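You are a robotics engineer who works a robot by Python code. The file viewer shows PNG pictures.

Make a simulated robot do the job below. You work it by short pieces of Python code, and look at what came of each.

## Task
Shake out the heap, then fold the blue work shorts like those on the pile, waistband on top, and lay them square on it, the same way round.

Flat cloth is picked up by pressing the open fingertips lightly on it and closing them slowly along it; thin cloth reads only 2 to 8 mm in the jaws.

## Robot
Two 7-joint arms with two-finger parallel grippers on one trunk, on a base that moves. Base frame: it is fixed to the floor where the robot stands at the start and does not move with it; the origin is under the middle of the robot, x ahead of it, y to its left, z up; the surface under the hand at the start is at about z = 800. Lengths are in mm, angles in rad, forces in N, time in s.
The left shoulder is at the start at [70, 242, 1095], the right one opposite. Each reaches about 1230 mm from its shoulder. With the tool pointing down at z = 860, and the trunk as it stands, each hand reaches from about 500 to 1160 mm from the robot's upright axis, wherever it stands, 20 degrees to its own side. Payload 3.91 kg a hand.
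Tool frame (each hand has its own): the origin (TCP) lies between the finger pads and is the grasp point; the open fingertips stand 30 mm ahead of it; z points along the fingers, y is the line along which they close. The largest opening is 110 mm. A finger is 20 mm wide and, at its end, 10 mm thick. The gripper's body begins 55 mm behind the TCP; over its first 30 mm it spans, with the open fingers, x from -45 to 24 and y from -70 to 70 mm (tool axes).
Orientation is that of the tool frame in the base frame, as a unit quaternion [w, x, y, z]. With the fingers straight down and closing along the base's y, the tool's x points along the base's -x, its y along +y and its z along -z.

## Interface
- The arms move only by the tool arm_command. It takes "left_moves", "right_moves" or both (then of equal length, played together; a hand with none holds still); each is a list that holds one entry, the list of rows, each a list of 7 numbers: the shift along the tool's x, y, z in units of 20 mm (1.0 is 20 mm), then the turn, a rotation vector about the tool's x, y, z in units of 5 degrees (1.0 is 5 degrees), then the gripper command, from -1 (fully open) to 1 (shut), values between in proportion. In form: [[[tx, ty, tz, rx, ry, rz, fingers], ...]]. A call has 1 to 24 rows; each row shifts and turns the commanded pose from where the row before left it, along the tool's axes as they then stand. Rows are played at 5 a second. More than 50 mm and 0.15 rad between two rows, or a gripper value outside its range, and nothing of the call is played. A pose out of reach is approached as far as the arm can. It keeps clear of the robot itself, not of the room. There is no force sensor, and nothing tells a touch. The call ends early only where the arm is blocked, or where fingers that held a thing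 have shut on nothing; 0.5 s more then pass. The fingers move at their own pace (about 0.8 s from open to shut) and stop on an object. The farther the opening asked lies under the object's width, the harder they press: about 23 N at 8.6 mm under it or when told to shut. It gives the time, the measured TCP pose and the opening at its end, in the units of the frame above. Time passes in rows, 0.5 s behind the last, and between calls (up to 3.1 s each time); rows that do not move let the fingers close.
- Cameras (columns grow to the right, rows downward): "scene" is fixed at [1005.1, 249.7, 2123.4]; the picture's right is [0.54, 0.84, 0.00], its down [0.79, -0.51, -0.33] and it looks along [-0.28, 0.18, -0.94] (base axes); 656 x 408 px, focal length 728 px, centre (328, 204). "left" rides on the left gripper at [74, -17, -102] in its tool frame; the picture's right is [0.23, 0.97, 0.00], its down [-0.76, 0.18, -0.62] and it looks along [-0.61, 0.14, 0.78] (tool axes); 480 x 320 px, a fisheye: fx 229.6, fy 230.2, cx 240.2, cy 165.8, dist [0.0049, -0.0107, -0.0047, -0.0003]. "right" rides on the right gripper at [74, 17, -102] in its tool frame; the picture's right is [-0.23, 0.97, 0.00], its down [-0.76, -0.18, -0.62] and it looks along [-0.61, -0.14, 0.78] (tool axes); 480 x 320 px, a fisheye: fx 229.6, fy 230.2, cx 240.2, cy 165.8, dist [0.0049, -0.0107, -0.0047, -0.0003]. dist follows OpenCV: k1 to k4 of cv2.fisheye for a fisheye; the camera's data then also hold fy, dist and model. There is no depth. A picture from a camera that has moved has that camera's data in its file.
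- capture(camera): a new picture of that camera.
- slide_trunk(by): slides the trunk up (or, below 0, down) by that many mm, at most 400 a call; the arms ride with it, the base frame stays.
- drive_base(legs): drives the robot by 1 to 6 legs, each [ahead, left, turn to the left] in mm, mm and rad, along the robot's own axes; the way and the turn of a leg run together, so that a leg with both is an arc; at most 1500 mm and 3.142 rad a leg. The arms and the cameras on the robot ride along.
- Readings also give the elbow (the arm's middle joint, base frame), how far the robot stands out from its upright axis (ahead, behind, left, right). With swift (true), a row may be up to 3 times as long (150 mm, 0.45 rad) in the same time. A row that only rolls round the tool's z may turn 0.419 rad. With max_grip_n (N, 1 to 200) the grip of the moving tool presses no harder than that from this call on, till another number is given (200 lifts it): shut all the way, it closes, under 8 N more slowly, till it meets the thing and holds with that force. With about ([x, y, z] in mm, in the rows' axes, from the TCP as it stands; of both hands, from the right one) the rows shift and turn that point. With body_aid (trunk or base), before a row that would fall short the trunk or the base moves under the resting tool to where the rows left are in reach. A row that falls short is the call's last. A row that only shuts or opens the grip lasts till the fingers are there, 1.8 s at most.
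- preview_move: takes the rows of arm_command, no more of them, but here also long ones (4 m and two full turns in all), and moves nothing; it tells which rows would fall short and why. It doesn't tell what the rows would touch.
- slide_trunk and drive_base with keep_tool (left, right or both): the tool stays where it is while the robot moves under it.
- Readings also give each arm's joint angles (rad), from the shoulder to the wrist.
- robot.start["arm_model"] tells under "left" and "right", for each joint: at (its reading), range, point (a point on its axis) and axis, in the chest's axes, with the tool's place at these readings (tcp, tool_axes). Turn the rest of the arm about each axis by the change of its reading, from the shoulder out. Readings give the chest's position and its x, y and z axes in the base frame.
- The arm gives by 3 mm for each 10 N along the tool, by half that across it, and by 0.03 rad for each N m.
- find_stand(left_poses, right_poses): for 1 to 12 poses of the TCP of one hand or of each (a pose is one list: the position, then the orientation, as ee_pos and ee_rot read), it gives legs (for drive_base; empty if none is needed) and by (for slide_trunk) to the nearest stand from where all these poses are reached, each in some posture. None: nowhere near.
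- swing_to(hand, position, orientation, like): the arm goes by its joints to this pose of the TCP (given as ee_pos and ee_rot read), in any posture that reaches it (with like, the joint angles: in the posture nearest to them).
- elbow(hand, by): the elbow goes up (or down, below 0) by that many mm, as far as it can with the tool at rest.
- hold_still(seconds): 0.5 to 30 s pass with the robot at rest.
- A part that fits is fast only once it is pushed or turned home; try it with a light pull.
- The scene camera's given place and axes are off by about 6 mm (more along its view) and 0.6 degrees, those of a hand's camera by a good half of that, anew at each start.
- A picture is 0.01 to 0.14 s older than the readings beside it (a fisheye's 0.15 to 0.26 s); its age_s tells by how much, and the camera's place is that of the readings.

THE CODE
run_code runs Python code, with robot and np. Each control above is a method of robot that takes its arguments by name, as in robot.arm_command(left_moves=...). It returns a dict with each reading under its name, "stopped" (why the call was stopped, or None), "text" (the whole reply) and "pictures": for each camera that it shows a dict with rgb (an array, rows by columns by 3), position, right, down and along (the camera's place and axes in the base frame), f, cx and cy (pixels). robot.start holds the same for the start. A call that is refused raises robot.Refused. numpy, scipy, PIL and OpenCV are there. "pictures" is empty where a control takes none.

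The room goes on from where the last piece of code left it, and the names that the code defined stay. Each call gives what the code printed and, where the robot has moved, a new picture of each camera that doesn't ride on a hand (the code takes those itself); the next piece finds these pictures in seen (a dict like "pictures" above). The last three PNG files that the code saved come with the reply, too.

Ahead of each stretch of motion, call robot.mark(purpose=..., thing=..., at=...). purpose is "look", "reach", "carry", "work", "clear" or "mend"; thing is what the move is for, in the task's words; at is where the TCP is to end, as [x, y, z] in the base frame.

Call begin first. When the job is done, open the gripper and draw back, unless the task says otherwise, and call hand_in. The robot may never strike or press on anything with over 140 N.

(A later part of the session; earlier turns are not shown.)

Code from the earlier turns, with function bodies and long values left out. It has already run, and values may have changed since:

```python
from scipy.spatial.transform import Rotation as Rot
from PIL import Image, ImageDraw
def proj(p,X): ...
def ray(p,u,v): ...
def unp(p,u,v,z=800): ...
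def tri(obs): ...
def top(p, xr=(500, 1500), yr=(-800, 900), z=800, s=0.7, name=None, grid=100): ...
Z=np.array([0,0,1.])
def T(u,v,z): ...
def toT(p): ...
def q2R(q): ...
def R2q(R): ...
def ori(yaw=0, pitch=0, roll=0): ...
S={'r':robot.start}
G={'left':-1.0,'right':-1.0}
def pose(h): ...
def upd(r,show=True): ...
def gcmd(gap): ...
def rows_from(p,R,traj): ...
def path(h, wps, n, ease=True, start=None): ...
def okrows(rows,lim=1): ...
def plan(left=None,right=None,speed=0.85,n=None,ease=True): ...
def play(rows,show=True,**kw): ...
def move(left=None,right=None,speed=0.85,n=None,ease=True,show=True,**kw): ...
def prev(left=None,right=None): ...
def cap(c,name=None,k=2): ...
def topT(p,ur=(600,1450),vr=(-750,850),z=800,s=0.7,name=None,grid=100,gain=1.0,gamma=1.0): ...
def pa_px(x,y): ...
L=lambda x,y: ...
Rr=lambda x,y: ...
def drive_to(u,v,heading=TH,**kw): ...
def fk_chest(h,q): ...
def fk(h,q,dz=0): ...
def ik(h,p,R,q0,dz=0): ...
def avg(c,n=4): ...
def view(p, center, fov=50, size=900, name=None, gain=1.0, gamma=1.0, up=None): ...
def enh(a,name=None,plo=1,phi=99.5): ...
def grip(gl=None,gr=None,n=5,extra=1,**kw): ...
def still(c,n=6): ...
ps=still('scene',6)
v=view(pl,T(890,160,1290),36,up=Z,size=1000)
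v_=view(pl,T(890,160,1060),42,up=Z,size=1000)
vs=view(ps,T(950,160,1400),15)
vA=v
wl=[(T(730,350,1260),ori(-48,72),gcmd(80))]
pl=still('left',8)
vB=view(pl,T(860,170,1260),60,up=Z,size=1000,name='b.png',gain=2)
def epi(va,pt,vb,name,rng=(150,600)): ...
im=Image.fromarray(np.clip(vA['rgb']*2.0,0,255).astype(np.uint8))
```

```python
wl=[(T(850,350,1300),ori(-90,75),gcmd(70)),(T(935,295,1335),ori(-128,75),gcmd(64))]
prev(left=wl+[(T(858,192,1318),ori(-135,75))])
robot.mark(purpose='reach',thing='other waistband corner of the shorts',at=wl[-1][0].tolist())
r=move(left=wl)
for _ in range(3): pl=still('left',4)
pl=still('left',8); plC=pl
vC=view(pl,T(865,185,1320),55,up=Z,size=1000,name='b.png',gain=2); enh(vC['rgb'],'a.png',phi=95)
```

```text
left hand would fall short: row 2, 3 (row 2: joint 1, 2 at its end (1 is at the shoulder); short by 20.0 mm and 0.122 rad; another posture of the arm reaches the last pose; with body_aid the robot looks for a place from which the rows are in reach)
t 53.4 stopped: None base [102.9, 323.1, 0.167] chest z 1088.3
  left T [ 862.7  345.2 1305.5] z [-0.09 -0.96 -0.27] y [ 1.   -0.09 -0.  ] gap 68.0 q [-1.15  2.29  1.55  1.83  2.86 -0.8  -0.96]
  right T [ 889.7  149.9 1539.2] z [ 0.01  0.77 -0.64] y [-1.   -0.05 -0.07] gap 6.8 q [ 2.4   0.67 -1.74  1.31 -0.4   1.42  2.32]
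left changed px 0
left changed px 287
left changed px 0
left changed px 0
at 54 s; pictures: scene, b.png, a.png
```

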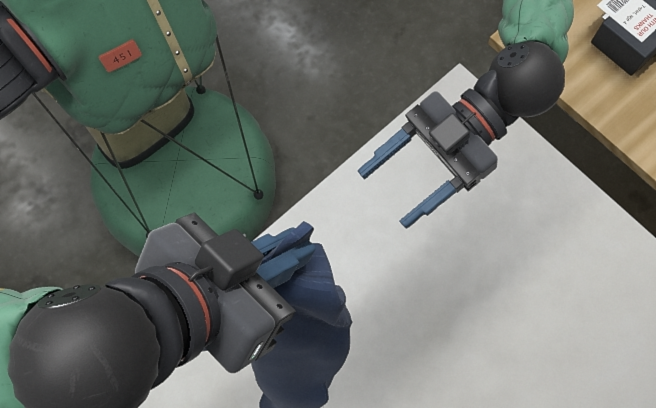

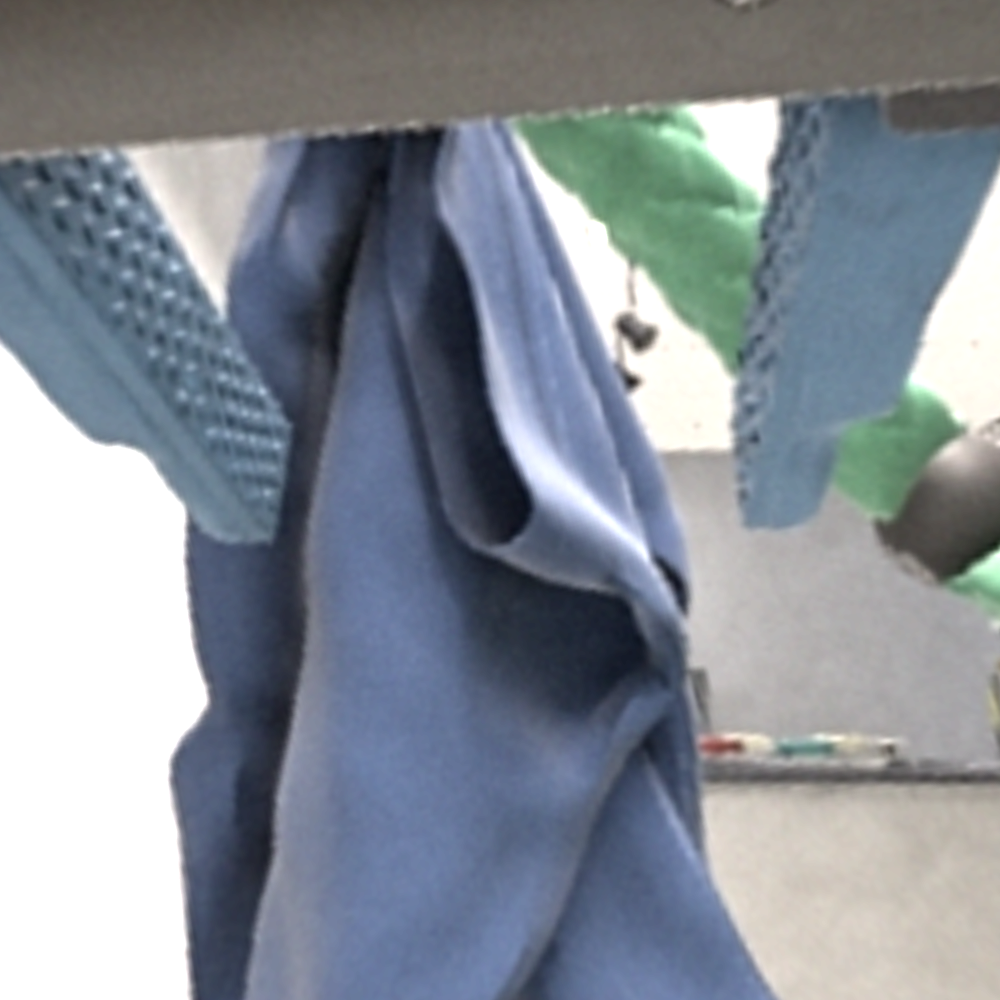

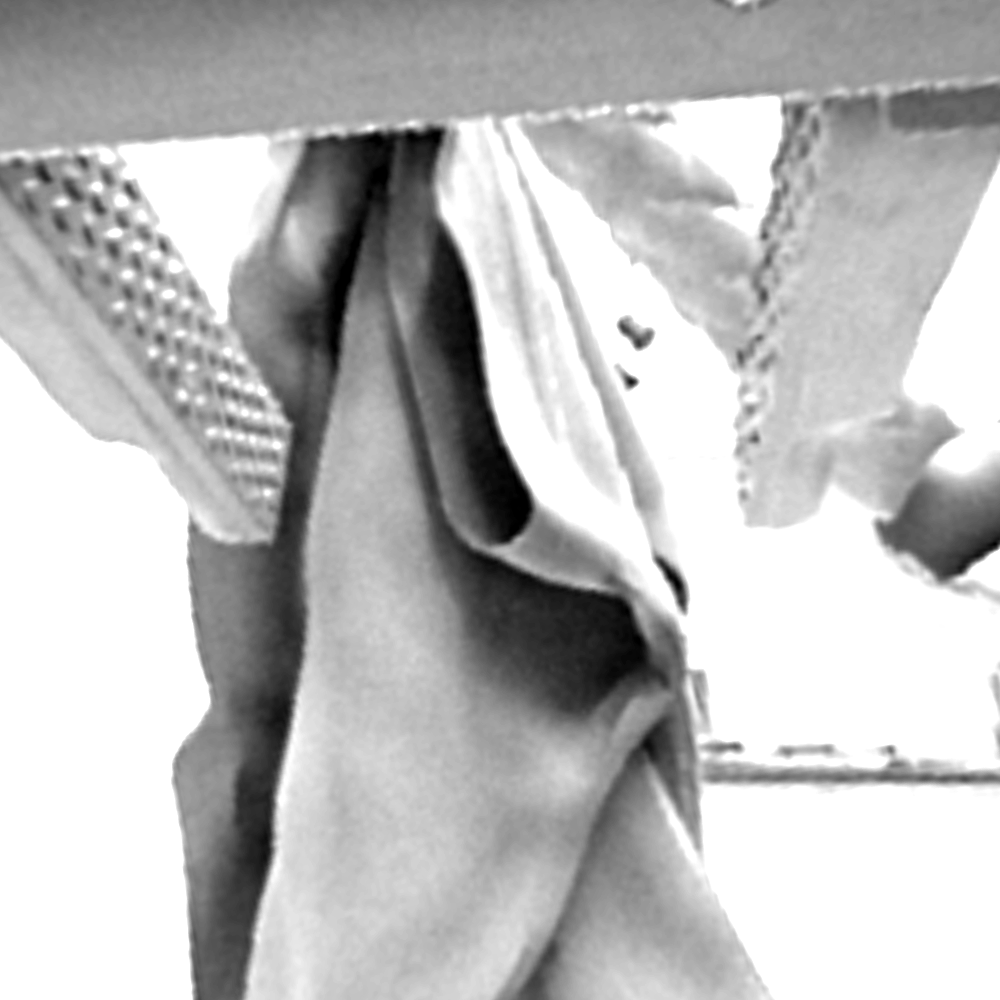

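```python
for nm,o in[('bottom',[(vB,463,380),(vC,492,550)]),('bend',[(vB,462,330),(vC,535,500)]),('side bend',[(vB,650,495),(vC,668,690)]),('inner',[(vA,528,407),(vC,455,535)]),('seam end',[(vB,580,400),(vC,620,596)])]:
    X,e=tri(o); print(nm,np.round(toT(X)),e)
q=np.array(S['r']['left_joint angles']); 
tp=T(935,295,1335); tR=ori(-128,75)
for q0 in ([2.0,0.8,-1.6,1.8,2.8,-1,-1],[2.0,0.8,-1.6,1.8,-0.3,1,2.1],[1.5,0.8,-1.0,1.8,2.3,-1,-1]):
    s,e=ik('left',tp,tR,np.array(q0)); print(s,e,np.round(toT(fk('left',s)[2][3])))
    print([np.round(toT(fk('left',q+(s-q)*a)[0])).tolist() for a in np.linspace(0,1,9)])
    for u,v,z,y,pi in[(858,192,1318,-135,75),(850,480,1400,-90,30),(750,480,840,-90,30),(1150,650,830,0,0),(750,480,830,-90,0),(1150,100,830,0,0)]:
        s,e=ik('left',T(u,v,z),ori(y,pi),s); print('   ',u,v,z,y,pi,s,e)
```

```text
bottom [ 867.  184. 1306.] [array([-0.1,  2.3]), array([ 0.6, -2.9])]
bend [ 854.  198. 1319.] [array([-0.2,  5.3]), array([ 1.5, -6.7])]
side bend [ 811.  137. 1263.] [array([ 0.6, -5.4]), array([-0.9,  6.3])]
inner [ 877.  183. 1311.] [array([-4.3,  3. ]), array([ 4.6, -2.8])]
seam end [ 828.  161. 1295.] [array([-0.4,  3.9]), array([ 1. , -4.6])]
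[ 1.73  0.49 -1.24  1.3   2.86 -1.52 -1.12] 0.0 [ 718.  756. 1179.]
[[854.0, 341.0, 1311.0], [880.0, 546.0, 1359.0], [851.0, 755.0, 1374.0], [816.0, 904.0, 1323.0], [829.0, 948.0, 1237.0], [896.0, 876.0, 1180.0], [967.0, 709.0, 1196.0], [983.0, 497.0, 1265.0], [934.0, 296.0, 1335.0]]
    858 192 1318 -135 75 [ 1.71  0.4  -1.24  1.43  2.86 -1.41 -1.11] 0.0
    850 480 1400 -90 30 [ 2.14  0.81 -1.44  1.59  2.33 -1.64 -0.55] 0.0
    750 480 840 -90 30 [ 1.59  1.11 -1.78  2.23  1.73 -0.95 -0.55] 0.0
    1150 650 830 0 0 [ 1.67  0.63 -1.91  1.09  1.78 -1.35  0.43] 0.0
    750 480 830 -90 0 [ 1.76  0.91 -1.95  2.23  1.53 -1.32 -0.26] 0.0
    1150 100 830 0 0 [ 1.57 -0.17 -1.79  0.57  1.76 -1.44  0.74] 0.1
[ 1.86  0.51 -1.47  1.3  -0.11  1.49  1.9 ] 0.0 [ 701.  764. 1232.]
[[854.0, 341.0, 1311.0], [958.0, 576.0, 1377.0], [952.0, 853.0, 1433.0], [902.0, 1054.0, 1407.0], [905.0, 1109.0, 1330.0], [973.0, 1000.0, 1287.0], [1027.0, 763.0, 1312.0], [1002.0, 488.0, 1347.0], [934.0, 292.0, 1335.0]]
    858 192 1318 -135 75 [ 1.85  0.43 -1.46  1.43 -0.1   1.39  1.89] 0.0
    850 480 1400 -90 30 [ 2.33  0.81 -1.72  1.59 -0.69  1.54  2.49] 0.0
    750 480 840 -90 30 [ 1.83  1.07 -2.06  2.23 -1.34  0.82  2.56] 0.0
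    1150 650 830 0 0 [ 1.83  0.4  -2.57  0.83 -0.58  1.21  3.  ] 85.0
    750 480 830 -90 0 [ 2.24  0.63 -2.54  2.23 -1.4   0.85  2.85] 0.0
    1150 100 830 0 0 [ 1.51 -0.36 -2.57  0.03 -0.46  1.49  3.  ] 166.3
[ 1.59  0.42 -0.98  1.3   2.66 -1.57 -0.97] 0.0 [ 738.  725. 1119.]
[[854.0, 341.0, 1311.0], [879.0, 549.0, 1363.0], [847.0, 760.0, 1379.0], [808.0, 913.0, 1327.0], [818.0, 964.0, 1236.0], [886.0, 899.0, 1171.0], [963.0, 734.0, 1181.0], [987.0, 514.0, 1254.0], [934.0, 290.0, 1335.0]]
    858 192 1318 -135 75 [ 1.56  0.33 -1.    1.43  2.67 -1.47 -0.95] 0.0
    850 480 1400 -90 30 [ 1.95  0.77 -1.15  1.59  2.2  -1.76 -0.45] 0.0
    750 480 840 -90 30 [ 1.34  1.12 -1.49  2.23  1.67 -1.07 -0.53] 0.0
    1150 650 830 0 0 [ 1.53  0.65 -1.63  1.09  1.58 -1.48  0.45] 0.0
    750 480 830 -90 0 [ 1.54  0.94 -1.69  2.23  1.47 -1.47 -0.27] 0.0
    1150 100 830 0 0 [ 1.51 -0.16 -1.6   0.57  1.56 -1.5   0.74] 0.1
at 54 s; pictures: none, as the robot has not moved
```

```python
tp=T(935,295,1335); tR=ori(-128,72)
like,_=ik('left',tp,tR,np.array([1.6,0.45,-1.05,1.3,2.6,-1.55,-1.0]))
robot.mark(purpose='reach',thing='other waistband corner of the shorts',at=tp.tolist())
try:
    r=upd(robot.swing_to(hand='left',position=tp.tolist(),orientation=R2q(tR),like=like.tolist())); print(r['text'])
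except robot.Refused as e: print('refused',e)
```

```text
refused it found no way there; nothing moved
at 54 s; pictures: scene
```

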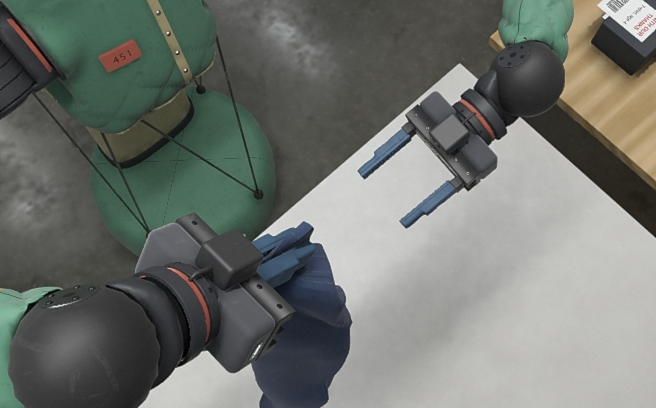

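```python
q=np.array(S['r']['left_joint angles']); p0=fk('left',q)[0]
res=[]
for u in(550,620,700,780,860):
  for v in(500,580,660,740,820):
    for z in(1200,1300):
      for yaw in(-90,-60):
        for q0 in([1.3,1.1,-1.0,2.1,2.3,-1.2,-0.8],[0.8,1.2,-0.5,2.1,2.0,-1.2,-0.6]):
          s,e=ik('left',T(u,v,z),ori(yaw,72),np.array(q0))
          if e>1 or s[1]>1.4: continue
          pts=np.array([fk('left',q+(s-q)*a)[0] for a in np.linspace(0,1,15)])
          d=pts[-1]-pts[0]; t=np.clip((pts-pts[0])@d/(d@d),0,1); dev=np.linalg.norm(pts-pts[0]-t[:,None]*d,axis=1).max()
          Ltot=np.linalg.norm(np.diff(pts,axis=0),axis=1).sum()+np.linalg.norm(pts[-1]-tp)
          res.append((round(Ltot),round(dev),round(pts[:,2].min()-min(pts[0,2],pts[-1,2])),u,v,z,yaw,s.tolist()))
for x in sorted([x for x in res if x[1]<185 and x[2]>-45])[:10]: print(x)
print()
for x in sorted(res,key=lambda x:x[1])[:5]: print(x)
```

```text
(886, 116, -3, 700, 580, 1300, -60, [1.05, 1.31, -0.31, 2.27, 2.03, -0.95, -0.01])
(903, 181, -2, 700, 500, 1200, -60, [0.91, 1.2, -0.36, 2.43, 1.71, -0.87, 0.16])
(918, 145, 0, 780, 580, 1200, -60, [0.87, 1.26, -0.37, 2.22, 1.93, -0.85, -0.18])
(925, 174, -3, 620, 500, 1300, -60, [1.2, 1.22, -0.34, 2.46, 1.87, -0.98, 0.33])
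(927, 177, 0, 620, 500, 1300, -60, [1.58, 1.39, -0.8, 2.46, 1.97, -0.79, 0.24])
(951, 171, -9, 780, 580, 1300, -60, [1.5, 1.32, -0.88, 2.13, 2.1, -0.84, -0.17])
(956, 170, -16, 780, 580, 1300, -60, [1.12, 1.16, -0.4, 2.13, 1.93, -1.04, -0.05])
(959, 128, 0, 620, 580, 1300, -90, [0.92, 1.23, -0.13, 2.23, 2.54, -1.18, -0.43])
(961, 146, 0, 700, 580, 1200, -90, [0.75, 1.18, -0.19, 2.18, 2.43, -1.18, -0.62])
(964, 151, -2, 700, 580, 1300, -90, [1.4, 1.32, -0.79, 2.09, 2.66, -1.11, -0.69])

(1078, 91, 0, 700, 740, 1300, -90, [0.78, 1.25, -0.02, 1.91, 2.6, -1.49, -0.66])
(1243, 95, -3, 780, 820, 1300, -90, [1.37, 1.39, -0.81, 1.63, 2.75, -1.55, -0.97])
(1196, 97, 0, 700, 820, 1300, -60, [0.54, 1.12, 0.46, 1.96, 2.13, -1.49, -0.3])
(1010, 98, -1, 700, 660, 1300, -90, [0.92, 1.21, -0.17, 2.01, 2.55, -1.35, -0.58])
(1201, 100, 0, 700, 820, 1300, -90, [0.7, 1.24, 0.12, 1.78, 2.61, -1.65, -0.68])
at 54 s; pictures: none, as the robot has not moved
```

```python
mid=T(700,580,1300); mR=ori(-65,68)
qm,_=ik('left',mid,mR,np.array([1.2,1.31,-0.5,2.27,2.03,-0.95,-0.01]))
qe,_=ik('left',tp,tR,np.array([1.62,0.45,-1.08,1.3,2.6,-1.55,-1.0]))
print(qm,qe,[np.round(toT(fk('left',qm+(qe-qm)*a)[0])).tolist() for a in np.linspace(0,1,9)])
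robot.mark(purpose='reach',thing='other waistband corner of the shorts',at=tp.tolist())
try:
    r=upd(robot.swing_to(hand='left',position=mid.tolist(),orientation=R2q(mR),like=qm.tolist()))
    if r['left_joint angles'][1]<1.5:
        r=upd(robot.swing_to(hand='left',position=tp.tolist(),orientation=R2q(tR),like=qe.tolist()))
except robot.Refused as e: print('refused',e)
for _ in range(3): pl=still('left',4)
pl=still('left',8); plD=pl
vD=view(pl,T(865,185,1320),55,up=Z,size=1000,name='b.png',gain=2); enh(vD['rgb'],'a.png',phi=95)
```

```text
[ 1.19  1.32 -0.46  2.23  2.15 -1.02 -0.13] [ 1.63  0.44 -1.04  1.29  2.67 -1.59 -1.  ] [[700.0, 579.0, 1298.0], [742.0, 572.0, 1304.0], [783.0, 555.0, 1309.0], [821.0, 529.0, 1312.0], [855.0, 494.0, 1315.0], [884.0, 452.0, 1319.0], [908.0, 404.0, 1323.0], [926.0, 352.0, 1328.0], [937.0, 297.0, 1333.0]]
t 59.9 stopped: None base [102.8, 323.1, 0.167] chest z 1089.3
  left T [ 699.8  580.  1300.4] z [ 0.39 -0.84 -0.37] y [0.91 0.42 0.  ] gap 68.0 q [ 0.2   1.94  0.26  2.24  2.83 -0.64 -0.74]
  right T [ 889.5  151.1 1539.4] z [ 0.01  0.76 -0.64] y [-1.   -0.05 -0.07] gap 6.8 q [ 2.4   0.67 -1.74  1.31 -0.4   1.42  2.32]
left changed px 0
left changed px 63058
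left changed px 0
left changed px 2098
at 60 s; pictures: scene, b.png, a.png
```

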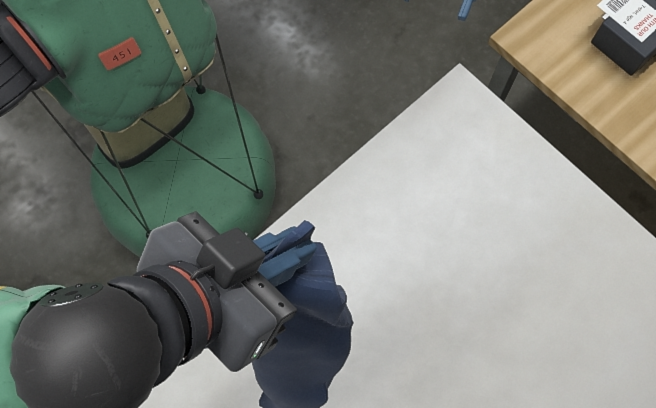

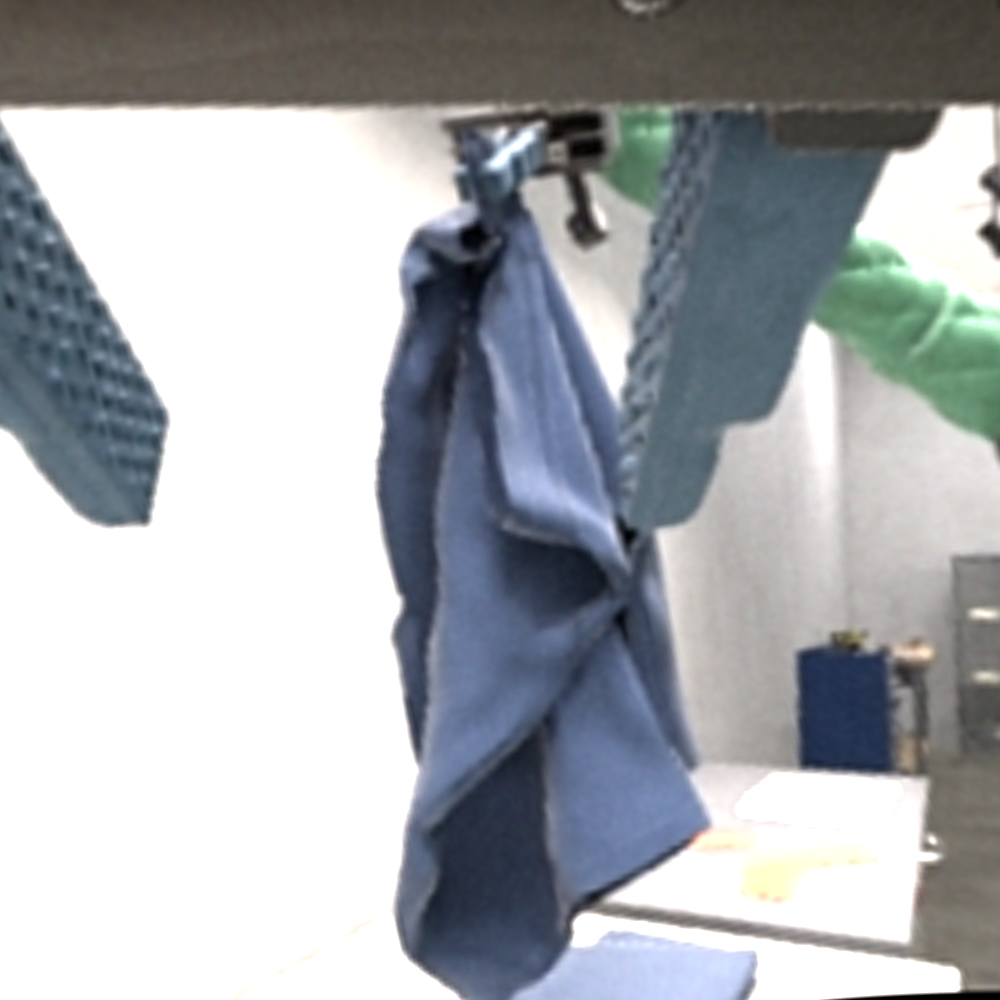

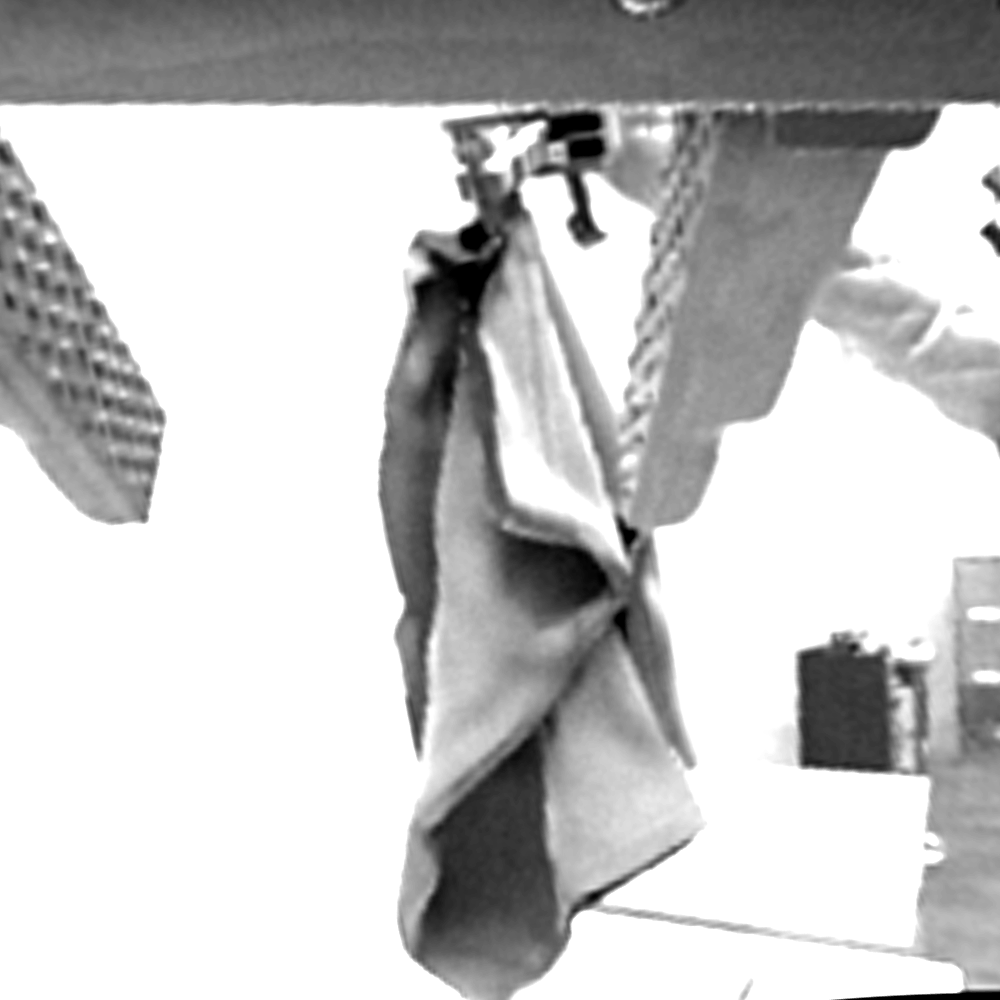

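```python
q=np.array(S['r']['left_joint angles']); print(S['r']['left_elbow'])
def devi(h,q,s):
    pts=np.array([fk(h,q+(s-q)*a)[0] for a in np.linspace(0,1,15)])
    d=pts[-1]-pts[0]; t=np.clip((pts-pts[0])@d/(d@d+1e-9),0,1); return round(np.linalg.norm(pts-pts[0]-t[:,None]*d,axis=1).max()),[np.round(toT(x)).tolist() for x in pts[::2]]
for q0 in([1.62,0.45,-1.08,1.3,2.6,-1.55,-1.0],[1.2,0.3,-0.3,1.3,2.2,-1.6,-0.7],[1.9,0.5,-1.5,1.3,2.8,-1.5,-1.1]):
    s,e=ik('left',tp,tR,np.array(q0)); print(s,e,devi('left',q,s))
# self-motion from here
def selfm(h,q,sign,n=40,step=0.12):
    p,R,_=fk(h,q); R=Rot.from_matrix(R); out=[]; prevn=None
    for k in range(n):
        J=np.zeros((6,7)); a,B,_=fk(h,q)
        for i in range(7):
            dq=q.copy(); dq[i]+=1e-4; a2,B2,_=fk(h,dq); J[:3,i]=(a2-a)/1e-4/300; J[3:,i]=Rot.from_matrix(B2@B.T).as_rotvec()/1e-4
        nv=np.linalg.svd(J)[2][-1]
        if prevn is None: nv=nv*np.sign(nv[0])*sign
        elif nv@prevn<0: nv=-nv
        prevn=nv; q,e=ik(h,p,R,q+step*nv)
        if k%4==0: print(q,e,np.round(toT(fk(h,q)[2][3])))
selfm('left',q,1)
```

```text
[41.0, 1063.0, 1298.0]
[ 1.63  0.43 -1.04  1.28  2.67 -1.59 -1.  ] 0.0 (215, [[691.0, 575.0, 1306.0], [719.0, 676.0, 1320.0], [758.0, 735.0, 1304.0], [815.0, 738.0, 1278.0], [877.0, 682.0, 1265.0], [928.0, 576.0, 1275.0], [949.0, 440.0, 1302.0], [935.0, 294.0, 1336.0]])
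[ 1.38  0.17 -0.45  1.28  2.22 -1.84 -0.71] 0.0 (225, [[691.0, 575.0, 1306.0], [712.0, 673.0, 1329.0], [746.0, 740.0, 1316.0], [799.0, 756.0, 1288.0], [865.0, 712.0, 1266.0], [924.0, 610.0, 1268.0], [953.0, 465.0, 1294.0], [935.0, 296.0, 1336.0]])
[ 1.77  0.49 -1.3   1.28  2.86 -1.53 -1.14] 0.0 (211, [[691.0, 575.0, 1306.0], [721.0, 678.0, 1317.0], [762.0, 734.0, 1297.0], [820.0, 731.0, 1272.0], [882.0, 668.0, 1262.0], [929.0, 560.0, 1274.0], [948.0, 429.0, 1302.0], [938.0, 298.0, 1335.0]])
[ 0.21  1.96  0.24  2.24  2.86 -0.64 -0.78] 0.0 [ 221. 1033. 1308.]
[ 0.21  1.96  0.24  2.24  2.86 -0.64 -0.78] 0.0 [ 221. 1033. 1308.]
[ 0.21  1.96  0.24  2.24  2.86 -0.64 -0.78] 0.0 [ 221. 1033. 1308.]
[ 0.21  1.96  0.24  2.24  2.86 -0.64 -0.78] 0.0 [ 221. 1033. 1308.]
[ 0.21  1.96  0.24  2.24  2.86 -0.64 -0.78] 0.0 [ 221. 1033. 1308.]
[ 0.21  1.96  0.24  2.24  2.86 -0.64 -0.78] 0.0 [ 221. 1033. 1308.]
[ 0.21  1.96  0.24  2.24  2.86 -0.64 -0.78] 0.0 [ 221. 1033. 1308.]
[ 0.21  1.96  0.24  2.24  2.86 -0.64 -0.78] 0.0 [ 221. 1033. 1308.]
[ 0.21  1.96  0.24  2.24  2.86 -0.64 -0.78] 0.0 [ 221. 1033. 1308.]
[ 0.21  1.96  0.24  2.24  2.86 -0.64 -0.78] 0.0 [ 221. 1033. 1308.]
at 60 s; pictures: none, as the robot has not moved
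```

```python
robot.mark(purpose='reach',thing='other waistband corner of the shorts',at=tp.tolist())
for t_,R_ in[(tp,tR),(T(960,360,1335),ori(-125,72)),(T(980,430,1335),ori(-122,72)),(T(990,520,1335),ori(-120,72))]:
    s,e=ik('left',t_,R_,np.array([1.62,0.5,-1.08,1.3,2.6,-1.55,-1.0])); print(s,e,devi('left',q,s)[0])
    try:
        r=upd(robot.swing_to(hand='left',position=t_.tolist(),orientation=R2q(R_),like=s.tolist())); break
    except robot.Refused as e: print('refused',e)
for _ in range(3): pl=still('left',4)
pl=still('left',8); plE=pl
vE=view(pl,T(865,185,1320),55,up=Z,size=1000,name='b.png',gain=2); enh(vE['rgb'],'a.png',phi=95)
```

```text
[ 1.63  0.43 -1.05  1.28  2.67 -1.59 -1.  ] 0.0 215
refused it found no way there; nothing moved
[ 1.63  0.5  -1.04  1.24  2.67 -1.64 -1.02] 0.0 226
refused it found no way there; nothing moved
[ 1.63  0.56 -1.03  1.2   2.67 -1.7  -1.03] 0.0 235
refused it found no way there; nothing moved
[ 1.63  0.64 -1.02  1.14  2.69 -1.79 -1.05] 0.0 239
refused it found no way there; nothing moved
left changed px 68203
left changed px 0
left changed px 65109
left changed px 67196
at 60 s; pictures: scene, b.png, a.png
```

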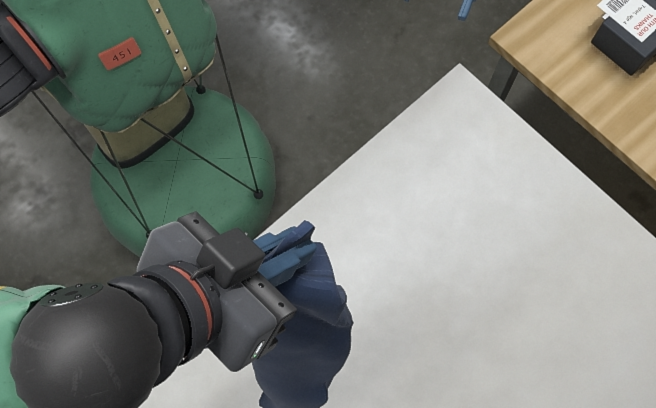

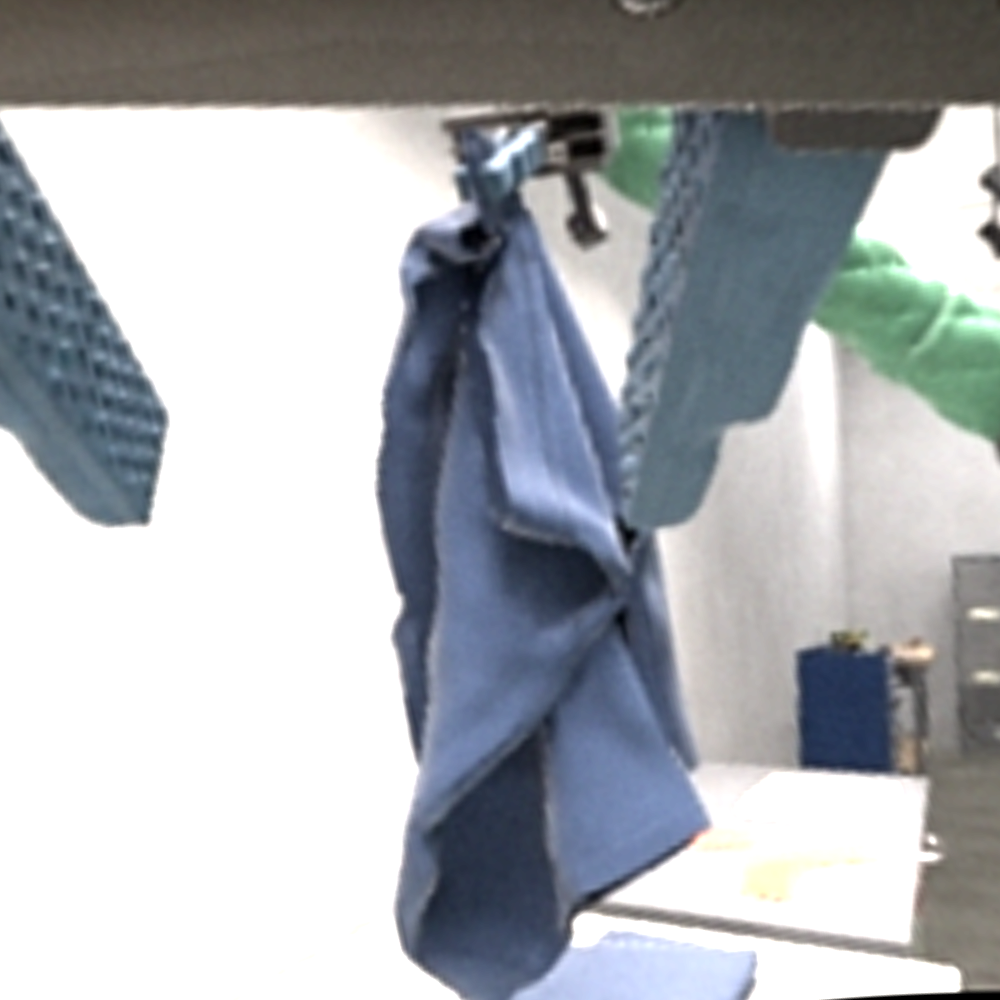

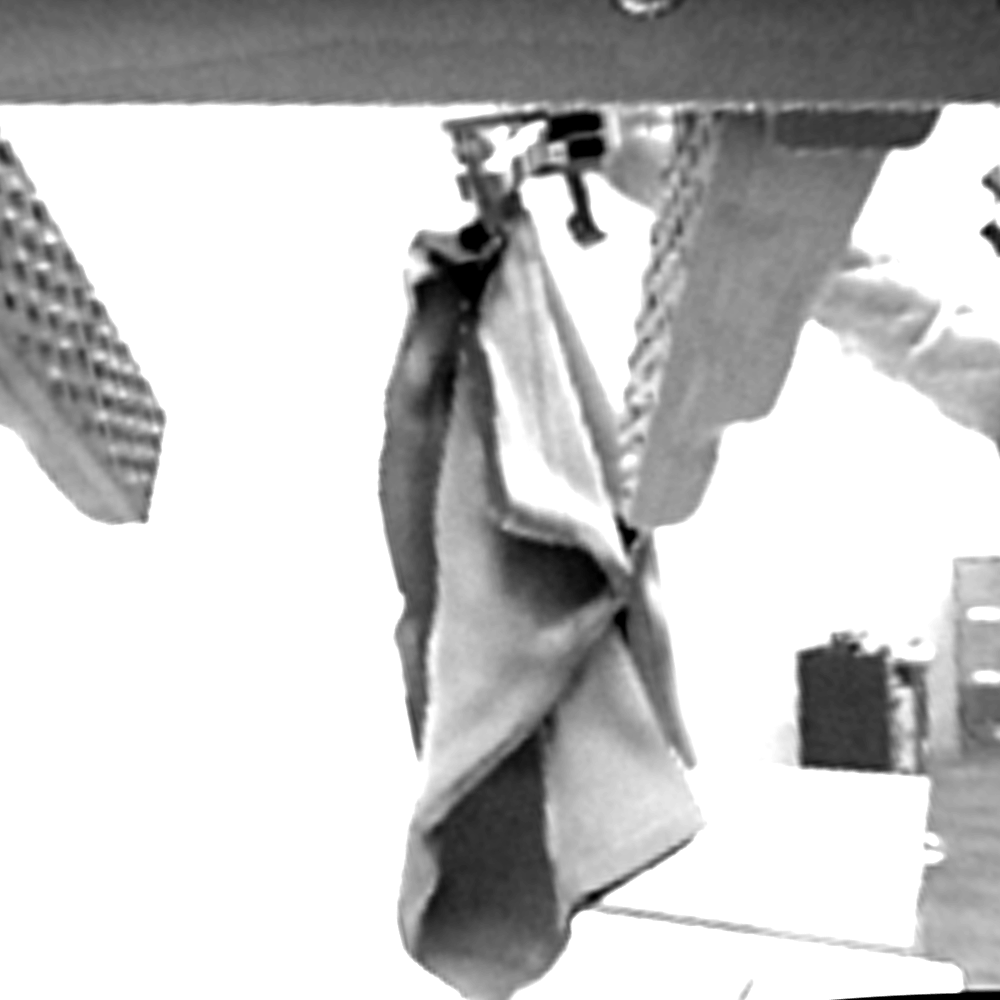

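```python
selfm('left',q.copy(),-1,n=44)
print(np.round(toT(fk('left',qm)[2][3])))
selfm('left',qm.copy(),-1,n=32)
```

```text
[ 0.17  1.91  0.31  2.24  2.76 -0.66 -0.68] 0.0 [ 233. 1043. 1285.]
[-0.04  1.79  0.59  2.24  2.55 -0.72 -0.48] 0.0 [ 267. 1060. 1228.]
[-0.33  1.73  0.92  2.24  2.45 -0.77 -0.38] 0.0 [ 289. 1066. 1193.]
[-0.65  1.7   1.27  2.24  2.38 -0.81 -0.33] 0.0 [ 303. 1068. 1168.]
[-0.97  1.7   1.61  2.24  2.33 -0.84 -0.28] 0.0 [ 318. 1068. 1153.]
[-1.15  1.7   1.8   2.24  2.31 -0.86 -0.26] 0.0 [ 324. 1068. 1142.]
[-1.15  1.7   1.8   2.24  2.31 -0.86 -0.26] 0.0 [ 324. 1068. 1142.]
[-1.15  1.7   1.8   2.24  2.31 -0.86 -0.26] 0.0 [ 324. 1068. 1142.]
[-1.15  1.7   1.8   2.24  2.31 -0.86 -0.26] 0.0 [ 324. 1068. 1142.]
[-1.15  1.7   1.8   2.24  2.31 -0.86 -0.26] 0.0 [ 324. 1068. 1142.]
[-1.15  1.7   1.8   2.24  2.31 -0.86 -0.26] 0.0 [ 324. 1068. 1142.]
[ 382. 1056. 1066.]
[ 1.13  1.28 -0.38  2.23  2.12 -1.06 -0.1 ] 0.0 [ 398. 1050. 1051.]
[ 0.99  1.06 -0.11  2.23  1.97 -1.27  0.02] 0.0 [ 475. 1006.  975.]
[ 0.98  0.77  0.07  2.23  1.83 -1.57  0.12] 0.0 [572. 914. 906.]
[ 1.03  0.47  0.21  2.23  1.71 -1.89  0.18] 0.0 [658. 787. 875.]
[ 1.06  0.36  0.27  2.23  1.66 -2.01  0.2 ] 0.0 [685. 735. 876.]
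[ 1.06  0.36  0.27  2.23  1.66 -2.01  0.2 ] 0.0 [685. 735. 876.]
[ 1.06  0.36  0.27  2.23  1.66 -2.01  0.2 ] 0.0 [685. 735. 876.]
[ 1.06  0.36  0.27  2.23  1.66 -2.01  0.2 ] 0.0 [685. 735. 876.]
at 60 s; pictures: none, as the robot has not moved
```

```python
res=[]
for u in(760,830,900,960):
  for v in(350,450,550,650,720):
    for yaw in(-120,-95,-70):
        ds=[]
        for q0 in([1.9,0.8,-1.5,1.7,2.6,-1.3,-1.0],[1.5,0.8,-0.9,1.7,2.4,-1.4,-0.8],[1.2,0.6,-0.3,1.7,2.1,-1.6,-0.5]):
          s,e=ik('left',T(u,v,1320),ori(yaw,70),np.array(q0))
          ds.append(devi('left',q,s)[0] if e<1 and s[1]<1.45 else 999)
        sb,eb=ik('left',T(u,v,1320),ori(yaw,70),np.array([-0.8,2.2,1.2,1.8,2.7,-0.9,-0.9]))
        res.append((max(ds),ds,u,v,yaw,round(np.hypot(u-700,v-580)+np.hypot(u-935,v-295)),'bad branch err',eb))
for x in sorted(res)[:25]: print(x)
```

```text
(74, [62, 57, 74], 760, 720, -95, 612, 'bad branch err', 0.1)
(82, [82, 74, 77], 760, 350, -70, 421, 'bad branch err', 0.0)
(83, [83, 69, 75], 760, 650, -70, 488, 'bad branch err', 0.0)
(86, [66, 69, 86], 760, 720, -120, 612, 'bad branch err', 52.2)
(87, [87, 75, 71], 760, 450, -70, 377, 'bad branch err', 0.0)
(87, [87, 83, 81], 760, 350, -95, 421, 'bad branch err', 0.0)
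(91, [88, 78, 91], 760, 650, -95, 488, 'bad branch err', 0.0)
(93, [93, 83, 89], 830, 720, -70, 629, 'bad branch err', 0.0)
(95, [95, 87, 84], 760, 450, -95, 377, 'bad branch err', 0.0)
(100, [100, 98, 99], 760, 350, -120, 421, 'bad branch err', 37.3)
(102, [102, 88, 80], 760, 550, -70, 376, 'bad branch err', 0.0)
(103, [103, 100, 100], 760, 450, -120, 377, 'bad branch err', 44.7)
(105, [93, 93, 105], 760, 650, -120, 488, 'bad branch err', 52.7)
(110, [110, 106, 101], 830, 450, -70, 371, 'bad branch err', 0.0)
(111, [105, 106, 111], 830, 350, -70, 383, 'bad branch err', 0.0)
(112, [99, 96, 112], 830, 720, -95, 629, 'bad branch err', 0.0)
(112, [112, 102, 99], 760, 550, -95, 376, 'bad branch err', 0.0)
(113, [113, 102, 105], 830, 650, -70, 518, 'bad branch err', 0.0)
(118, [116, 117, 118], 830, 350, -95, 383, 'bad branch err', 0.0)
(119, [119, 116, 119], 760, 550, -120, 376, 'bad branch err', 50.2)
(120, [109, 112, 120], 830, 720, -120, 629, 'bad branch err', 45.7)
(122, [122, 119, 117], 830, 450, -95, 371, 'bad branch err', 0.0)
(124, [121, 116, 124], 900, 720, -70, 671, 'bad branch err', 0.0)
(125, [124, 117, 125], 830, 650, -95, 518, 'bad branch err', 0.0)
(126, [126, 117, 111], 830, 550, -70, 409, 'bad branch err', 0.0)
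at 60 s; pictures: none, as the robot has not moved
```

```python
robot.mark(purpose='reach',thing='other waistband corner of the shorts',at=tp.tolist())
ok=False
for t_,R_ in[(T(890,330,1335),ori(-122,72)),(T(860,360,1330),ori(-120,72)),(T(820,400,1325),ori(-120,70)),(T(770,420,1320),ori(-120,70))]:
    s,e=ik('left',t_,R_,np.array([1.6,0.6,-1.05,1.5,2.6,-1.45,-1.0])); print(s,e,devi('left',q,s)[0])
    try:
        r=upd(robot.swing_to(hand='left',position=t_.tolist(),orientation=R2q(R_),like=s.tolist())); ok=True; break
    except robot.Refused as e: print('refused',e)
if ok:
    rr=prev(left=[(tp,tR),(T(858,192,1318),ori(-135,72))])
    if 'every row' in rr['text']: r=move(left=[(tp,tR,gcmd(64))],speed=0.7)
for _ in range(3): pl=still('left',4)
pl=still('left',8); plE=pl
vE=view(pl,T(865,185,1320),55,up=Z,size=1000,name='b.png',gain=2)
```

```text
[ 1.62  0.57 -1.04  1.48  2.67 -1.44 -0.93] 0.0 174
refused it found no way there; nothing moved
[ 1.6   0.66 -1.02  1.59  2.68 -1.4  -0.9 ] 0.0 150
refused it found no way there; nothing moved
[ 1.59  0.75 -1.01  1.7   2.7  -1.4  -0.88] 0.0 126
refused it found no way there; nothing moved
[ 1.57  0.84 -0.99  1.82  2.73 -1.36 -0.85] 0.0 104
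t 65.4 stopped: None base [102.8, 323.1, 0.167] chest z 1089.3
  left T [ 769.9  420.6 1320.5] z [-0.47 -0.81 -0.34] y [ 0.87 -0.5  -0.  ] gap 68.0 q [-0.64  2.32  0.92  1.84  0.24  1.29  1.63]
  right T [ 889.5  150.1 1539.3] z [ 0.01  0.77 -0.64] y [-1.   -0.05 -0.07] gap 6.8 q [ 2.4   0.67 -1.74  1.31 -0.4   1.42  2.32]
left hand would fall short: row 1, 2 (row 1: joint 1, 2 at its end (1 is at the shoulder); short by 38.0 mm and 0.035 rad; another posture of the arm reaches the last pose; with body_aid the robot looks for a place from which the rows are in reach)
left changed px 0
left changed px 20
left changed px 0
left changed px 0
at 65 s; pictures: scene, b.png
```

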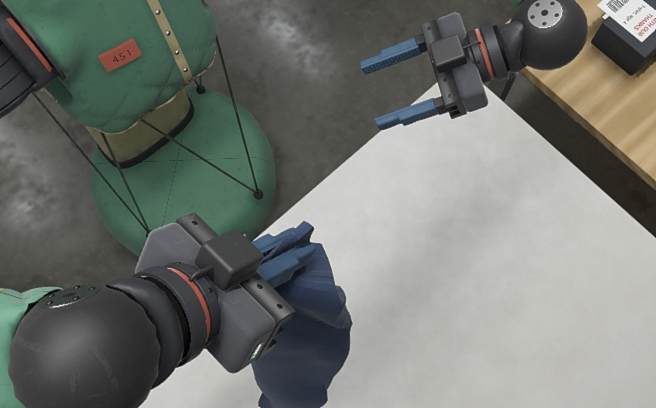

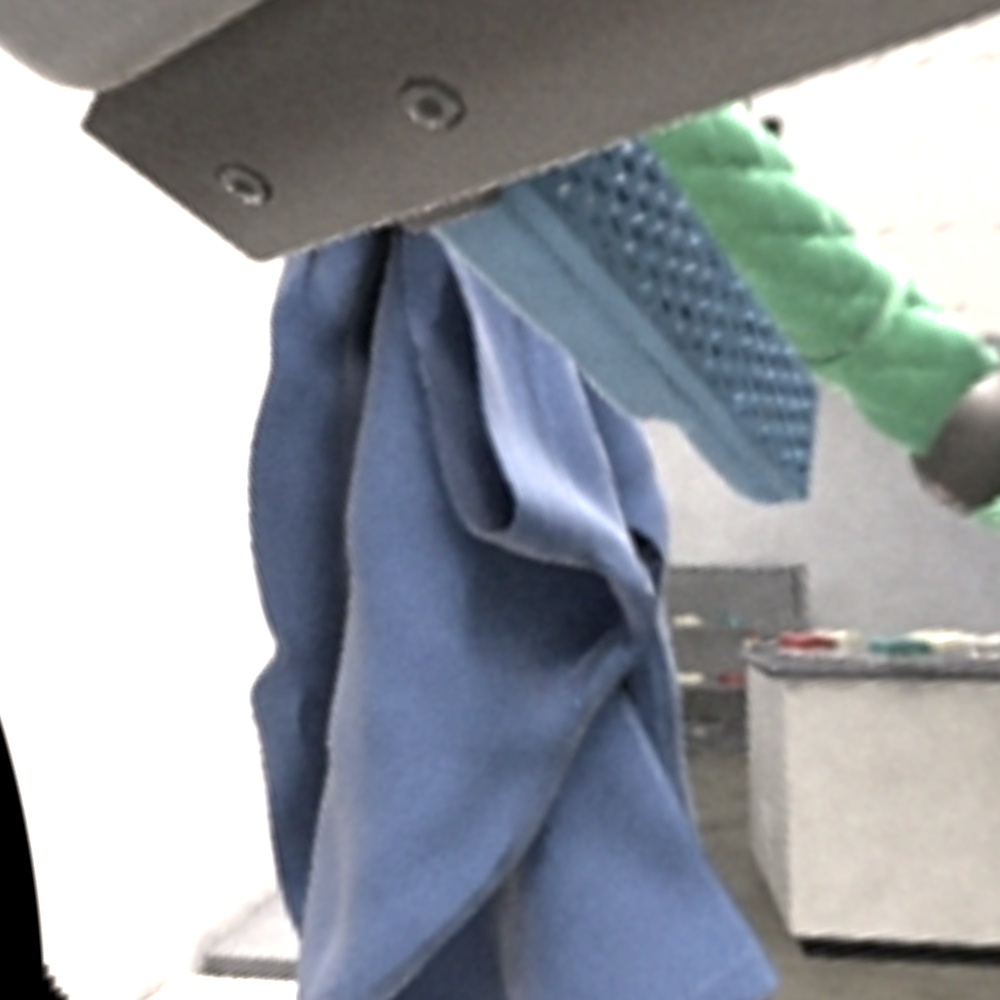

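```python
def ana(h,q,s):
    q=np.array(q);s=np.array(s); A=np.linspace(0,1,21); F=[fk(h,q+(s-q)*a) for a in A]
    pts=np.array([f[0] for f in F]); d=pts[-1]-pts[0]; t=np.clip((pts-pts[0])@d/(d@d+1e-9),0,1)
    seg=np.linalg.norm(pts-pts[0]-t[:,None]*d,axis=1).max(); syn=np.linalg.norm(pts-pts[0]-A[:,None]*d,axis=1).max()
    R0_,R1_=Rot.from_matrix(F[0][1]),Rot.from_matrix(F[-1][1]); rv=(R0_.inv()*R1_).as_rotvec()
    ro=max(((R0_*Rot.from_rotvec(rv*a)).inv()*Rot.from_matrix(f[1])).magnitude() for a,f in zip(A,F))
    return dict(seg=round(seg),syn=round(syn),sink=round(min(pts[0,2],pts[-1,2])-pts[:,2].min()),rot=round(ro,2),dq=round(np.abs(s-q).max(),2))
qa=[-1.15,2.29,1.55,1.83,2.86,-0.8,-0.96]; qb=[0.2,1.94,0.26,2.24,2.83,-0.64,-0.74]; qc=[-0.64,2.32,0.92,1.84,0.24,1.29,1.63]
print('acc1',ana('left',qa,qb)); print('want1',ana('left',qa,qm))
print('acc2',ana('left',qb,qc)); print('want2',ana('left',qb,[1.57,0.84,-0.99,1.82,2.73,-1.36,-0.85]))
for s in([1.59,0.75,-1.01,1.7,2.7,-1.4,-0.88],[1.6,0.66,-1.02,1.59,2.68,-1.4,-0.9]): print('ref',ana('left',qb,s))
print(S['r']['text'])
```

```text
acc1 {'seg': 21, 'syn': 22, 'sink': 0, 'rot': 0.16, 'dq': np.float64(1.35)}
want1 {'seg': 126, 'syn': 222, 'sink': 2, 'rot': 0.39, 'dq': np.float64(2.34)}
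acc2 {'seg': 187, 'syn': 188, 'sink': 0, 'rot': 0.96, 'dq': np.float64(2.59)}
want2 {'seg': 105, 'syn': 166, 'sink': 21, 'rot': 0.34, 'dq': np.float64(1.37)}
ref {'seg': 126, 'syn': 193, 'sink': 22, 'rot': 0.37, 'dq': np.float64(1.39)}
ref {'seg': 150, 'syn': 221, 'sink': 23, 'rot': 0.4, 'dq': np.float64(1.4)}
clock: 65.4
left_ee_pos: [685.2, 547.9, 1320.5]
left_ee_rot: [0.329, 0.67, 0.469, -0.472]
left_finger_gap: 68.0
left_joint angles: [-0.635, 2.32, 0.922, 1.84, 0.239, 1.292, 1.627]
left_elbow: [313.0, 983.0, 1390.0]
right_ee_pos: [849.9, 302.3, 1539.3]
right_ee_rot: [-0.287, 0.718, -0.553, -0.31]
right_finger_gap: 6.8
right_joint angles: [2.398, 0.674, -1.738, 1.311, -0.398, 1.422, 2.32]
right_elbow: [567.0, -160.0, 1414.0]
trunk travel left (down, up): [-534.0, 406.0]
robot x, y, heading: [102.8, 323.1, 0.167]
stands out: [790.0, 270.0, 720.0, 640.0]
chest position: [112.3, 321.4, 1089.3]
chest axes: [[0.9856, 0.1687, -0.0087], [-0.1688, 0.9857, -0.0004], [0.0086, 0.0018, 1.0]]
at 65 s; pictures: none, as the robot has not moved
```

```python
qc=np.array(S['r']['left_joint angles']); res=[]
for u in(520,620,720):
  for v in(620,740,860,960):
    for yaw,pit in((-120,70),(-90,70),(-120,30),(-90,30),(-150,40)):
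      for z in (1200,1330):
        ds=[];ss=[]
        for q0 in([2.0,1.0,-1.7,2.0,-0.4,1.3,2.2],[1.5,1.0,-0.9,2.0,-0.5,1.3,2.2],[1.0,1.0,-0.2,2.0,-0.8,1.4,2.4],[0.4,1.1,0.4,2.0,-0.8,1.4,2.4]):
          s,e=ik('left',T(u,v,z),ori(yaw,pit),np.array(q0))
          a=ana('left',qc,s); ds.append(a['syn']+(500 if a['sink']>45 else 0) if e<1 and s[1]<1.5 else 999); ss.append(s.tolist())
        res.append((sorted(ds)[2],ds,u,v,z,yaw,pit,ss[1]))
for x in sorted(res)[:14]: print(x)
```

```text
(128, [999, 128, 128, 128], 520, 960, 1200, -90, 70, [-0.05, 1.08, 1.02, 1.84, -0.47, 2.01, 2.49])
(155, [999, 155, 155, 152], 620, 960, 1200, -90, 70, [0.28, 1.09, 0.67, 1.71, -0.6, 2.01, 2.45])
(157, [999, 157, 151, 119], 520, 620, 1200, -90, 70, [0.46, 0.87, 0.52, 2.44, -0.72, 1.53, 2.97])
(165, [999, 165, 163, 131], 620, 740, 1200, -90, 70, [0.43, 0.93, 0.49, 2.12, -0.71, 1.7, 2.7])
(170, [999, 170, 160, 124], 520, 860, 1330, -90, 70, [0.71, 1.0, 0.64, 1.93, -0.5, 1.92, 2.99])
(170, [999, 170, 161, 128], 520, 740, 1200, -90, 70, [0.44, 0.8, 0.72, 2.26, -0.62, 1.81, 2.96])
(176, [999, 176, 171, 138], 620, 860, 1200, -90, 70, [0.44, 0.92, 0.62, 1.92, -0.68, 1.94, 2.67])
(177, [999, 177, 174, 139], 520, 860, 1200, -90, 70, [0.41, 0.84, 0.84, 2.05, -0.56, 2.01, 2.88])
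(185, [230, 180, 175, 185], 520, 620, 1330, -120, 70, [1.52, 1.46, -0.8, 2.19, -0.01, 1.48, 2.22])
(192, [999, 192, 171, 183], 620, 620, 1330, -90, 70, [1.54, 1.48, -0.84, 2.15, -0.35, 1.17, 2.45])
(206, [250, 201, 192, 206], 620, 620, 1200, -120, 70, [1.34, 1.43, -0.95, 2.15, -0.21, 1.49, 1.97])
(210, [252, 201, 196, 210], 620, 740, 1330, -120, 70, [1.47, 1.43, -0.84, 1.89, -0.08, 1.77, 2.14])
(210, [999, 210, 188, 202], 720, 860, 1330, -90, 70, [1.49, 1.48, -0.88, 1.64, -0.34, 1.63, 2.19])
(215, [268, 215, 194, 211], 720, 620, 1200, -90, 70, [1.36, 1.44, -0.97, 2.1, -0.44, 1.11, 2.19])
at 65 s; pictures: none, as the robot has not moved
```

```python
import time
def prevq(h,w):
    p,R=pose(h); tr=[(np.array(x[0],float),x[1],G[h]) for x in w]
    try: return robot.preview_move(**{h+'_moves':[rows_from(p,R,tr)]})['text']
    except robot.Refused as e: return 'REF '+str(e)
rng=np.random.default_rng(0); good=[]; t0=time.time(); n=0
fin=[(T(935,295,1335),ori(-128,72)),(T(858,192,1318),ori(-135,72))]
while time.time()-t0<100:
    a=(rng.uniform(480,780),rng.uniform(560,900),rng.uniform(1050,1400),rng.uniform(-120,-40),rng.uniform(20,80))
    b=(rng.uniform(600,900),rng.uniform(500,900),rng.uniform(950,1400),rng.uniform(-120,-40),rng.uniform(20,80))
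    w=[(T(*a[:3]),ori(*a[3:])),(T(*b[:3]),ori(*b[3:]))]+fin
    tx=prevq('left',w); n+=1
    pts=[pose('left')[0]]+[x[0] for x in w[:3]]; Lw=np.linalg.norm(np.diff(pts,axis=0),axis=1).sum()
    if 'every row' in tx: good.append((round(Lw),np.round(a).tolist(),np.round(b).tolist()))
print(n,len(good)); 
for g_ in sorted(good)[:10]: print(g_)
print(tx)
```

```text
321 59
(901, [607.0, 663.0, 1270.0, -49.0, 48.0], [667.0, 714.0, 1218.0, -103.0, 64.0])
(952, [704.0, 729.0, 1176.0, -49.0, 72.0], [715.0, 538.0, 1104.0, -105.0, 65.0])
(961, [750.0, 780.0, 1192.0, -46.0, 61.0], [802.0, 785.0, 1194.0, -83.0, 78.0])
(1005, [539.0, 679.0, 1108.0, -74.0, 43.0], [612.0, 586.0, 1165.0, -98.0, 73.0])
(1034, [682.0, 693.0, 1119.0, -44.0, 42.0], [637.0, 717.0, 1043.0, -56.0, 61.0])
(1057, [775.0, 767.0, 1128.0, -59.0, 42.0], [760.0, 643.0, 1024.0, -54.0, 62.0])
(1105, [698.0, 751.0, 1075.0, -53.0, 45.0], [718.0, 554.0, 1001.0, -78.0, 54.0])
(1142, [606.0, 689.0, 1092.0, -86.0, 57.0], [713.0, 783.0, 1054.0, -108.0, 65.0])
(1155, [621.0, 749.0, 1186.0, -60.0, 61.0], [806.0, 809.0, 1129.0, -110.0, 69.0])
(1162, [604.0, 769.0, 1293.0, -73.0, 64.0], [756.0, 685.0, 1079.0, -102.0, 62.0])
left hand would fall short: row 3, 4 (row 3: joint 1, 2 at its end (1 is at the shoulder); short by 30.0 mm and 0.122 rad; another posture of the arm reaches the last pose; with body_aid the robot looks for a place from which the rows are in reach)
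at 65 s; pictures: scene
```

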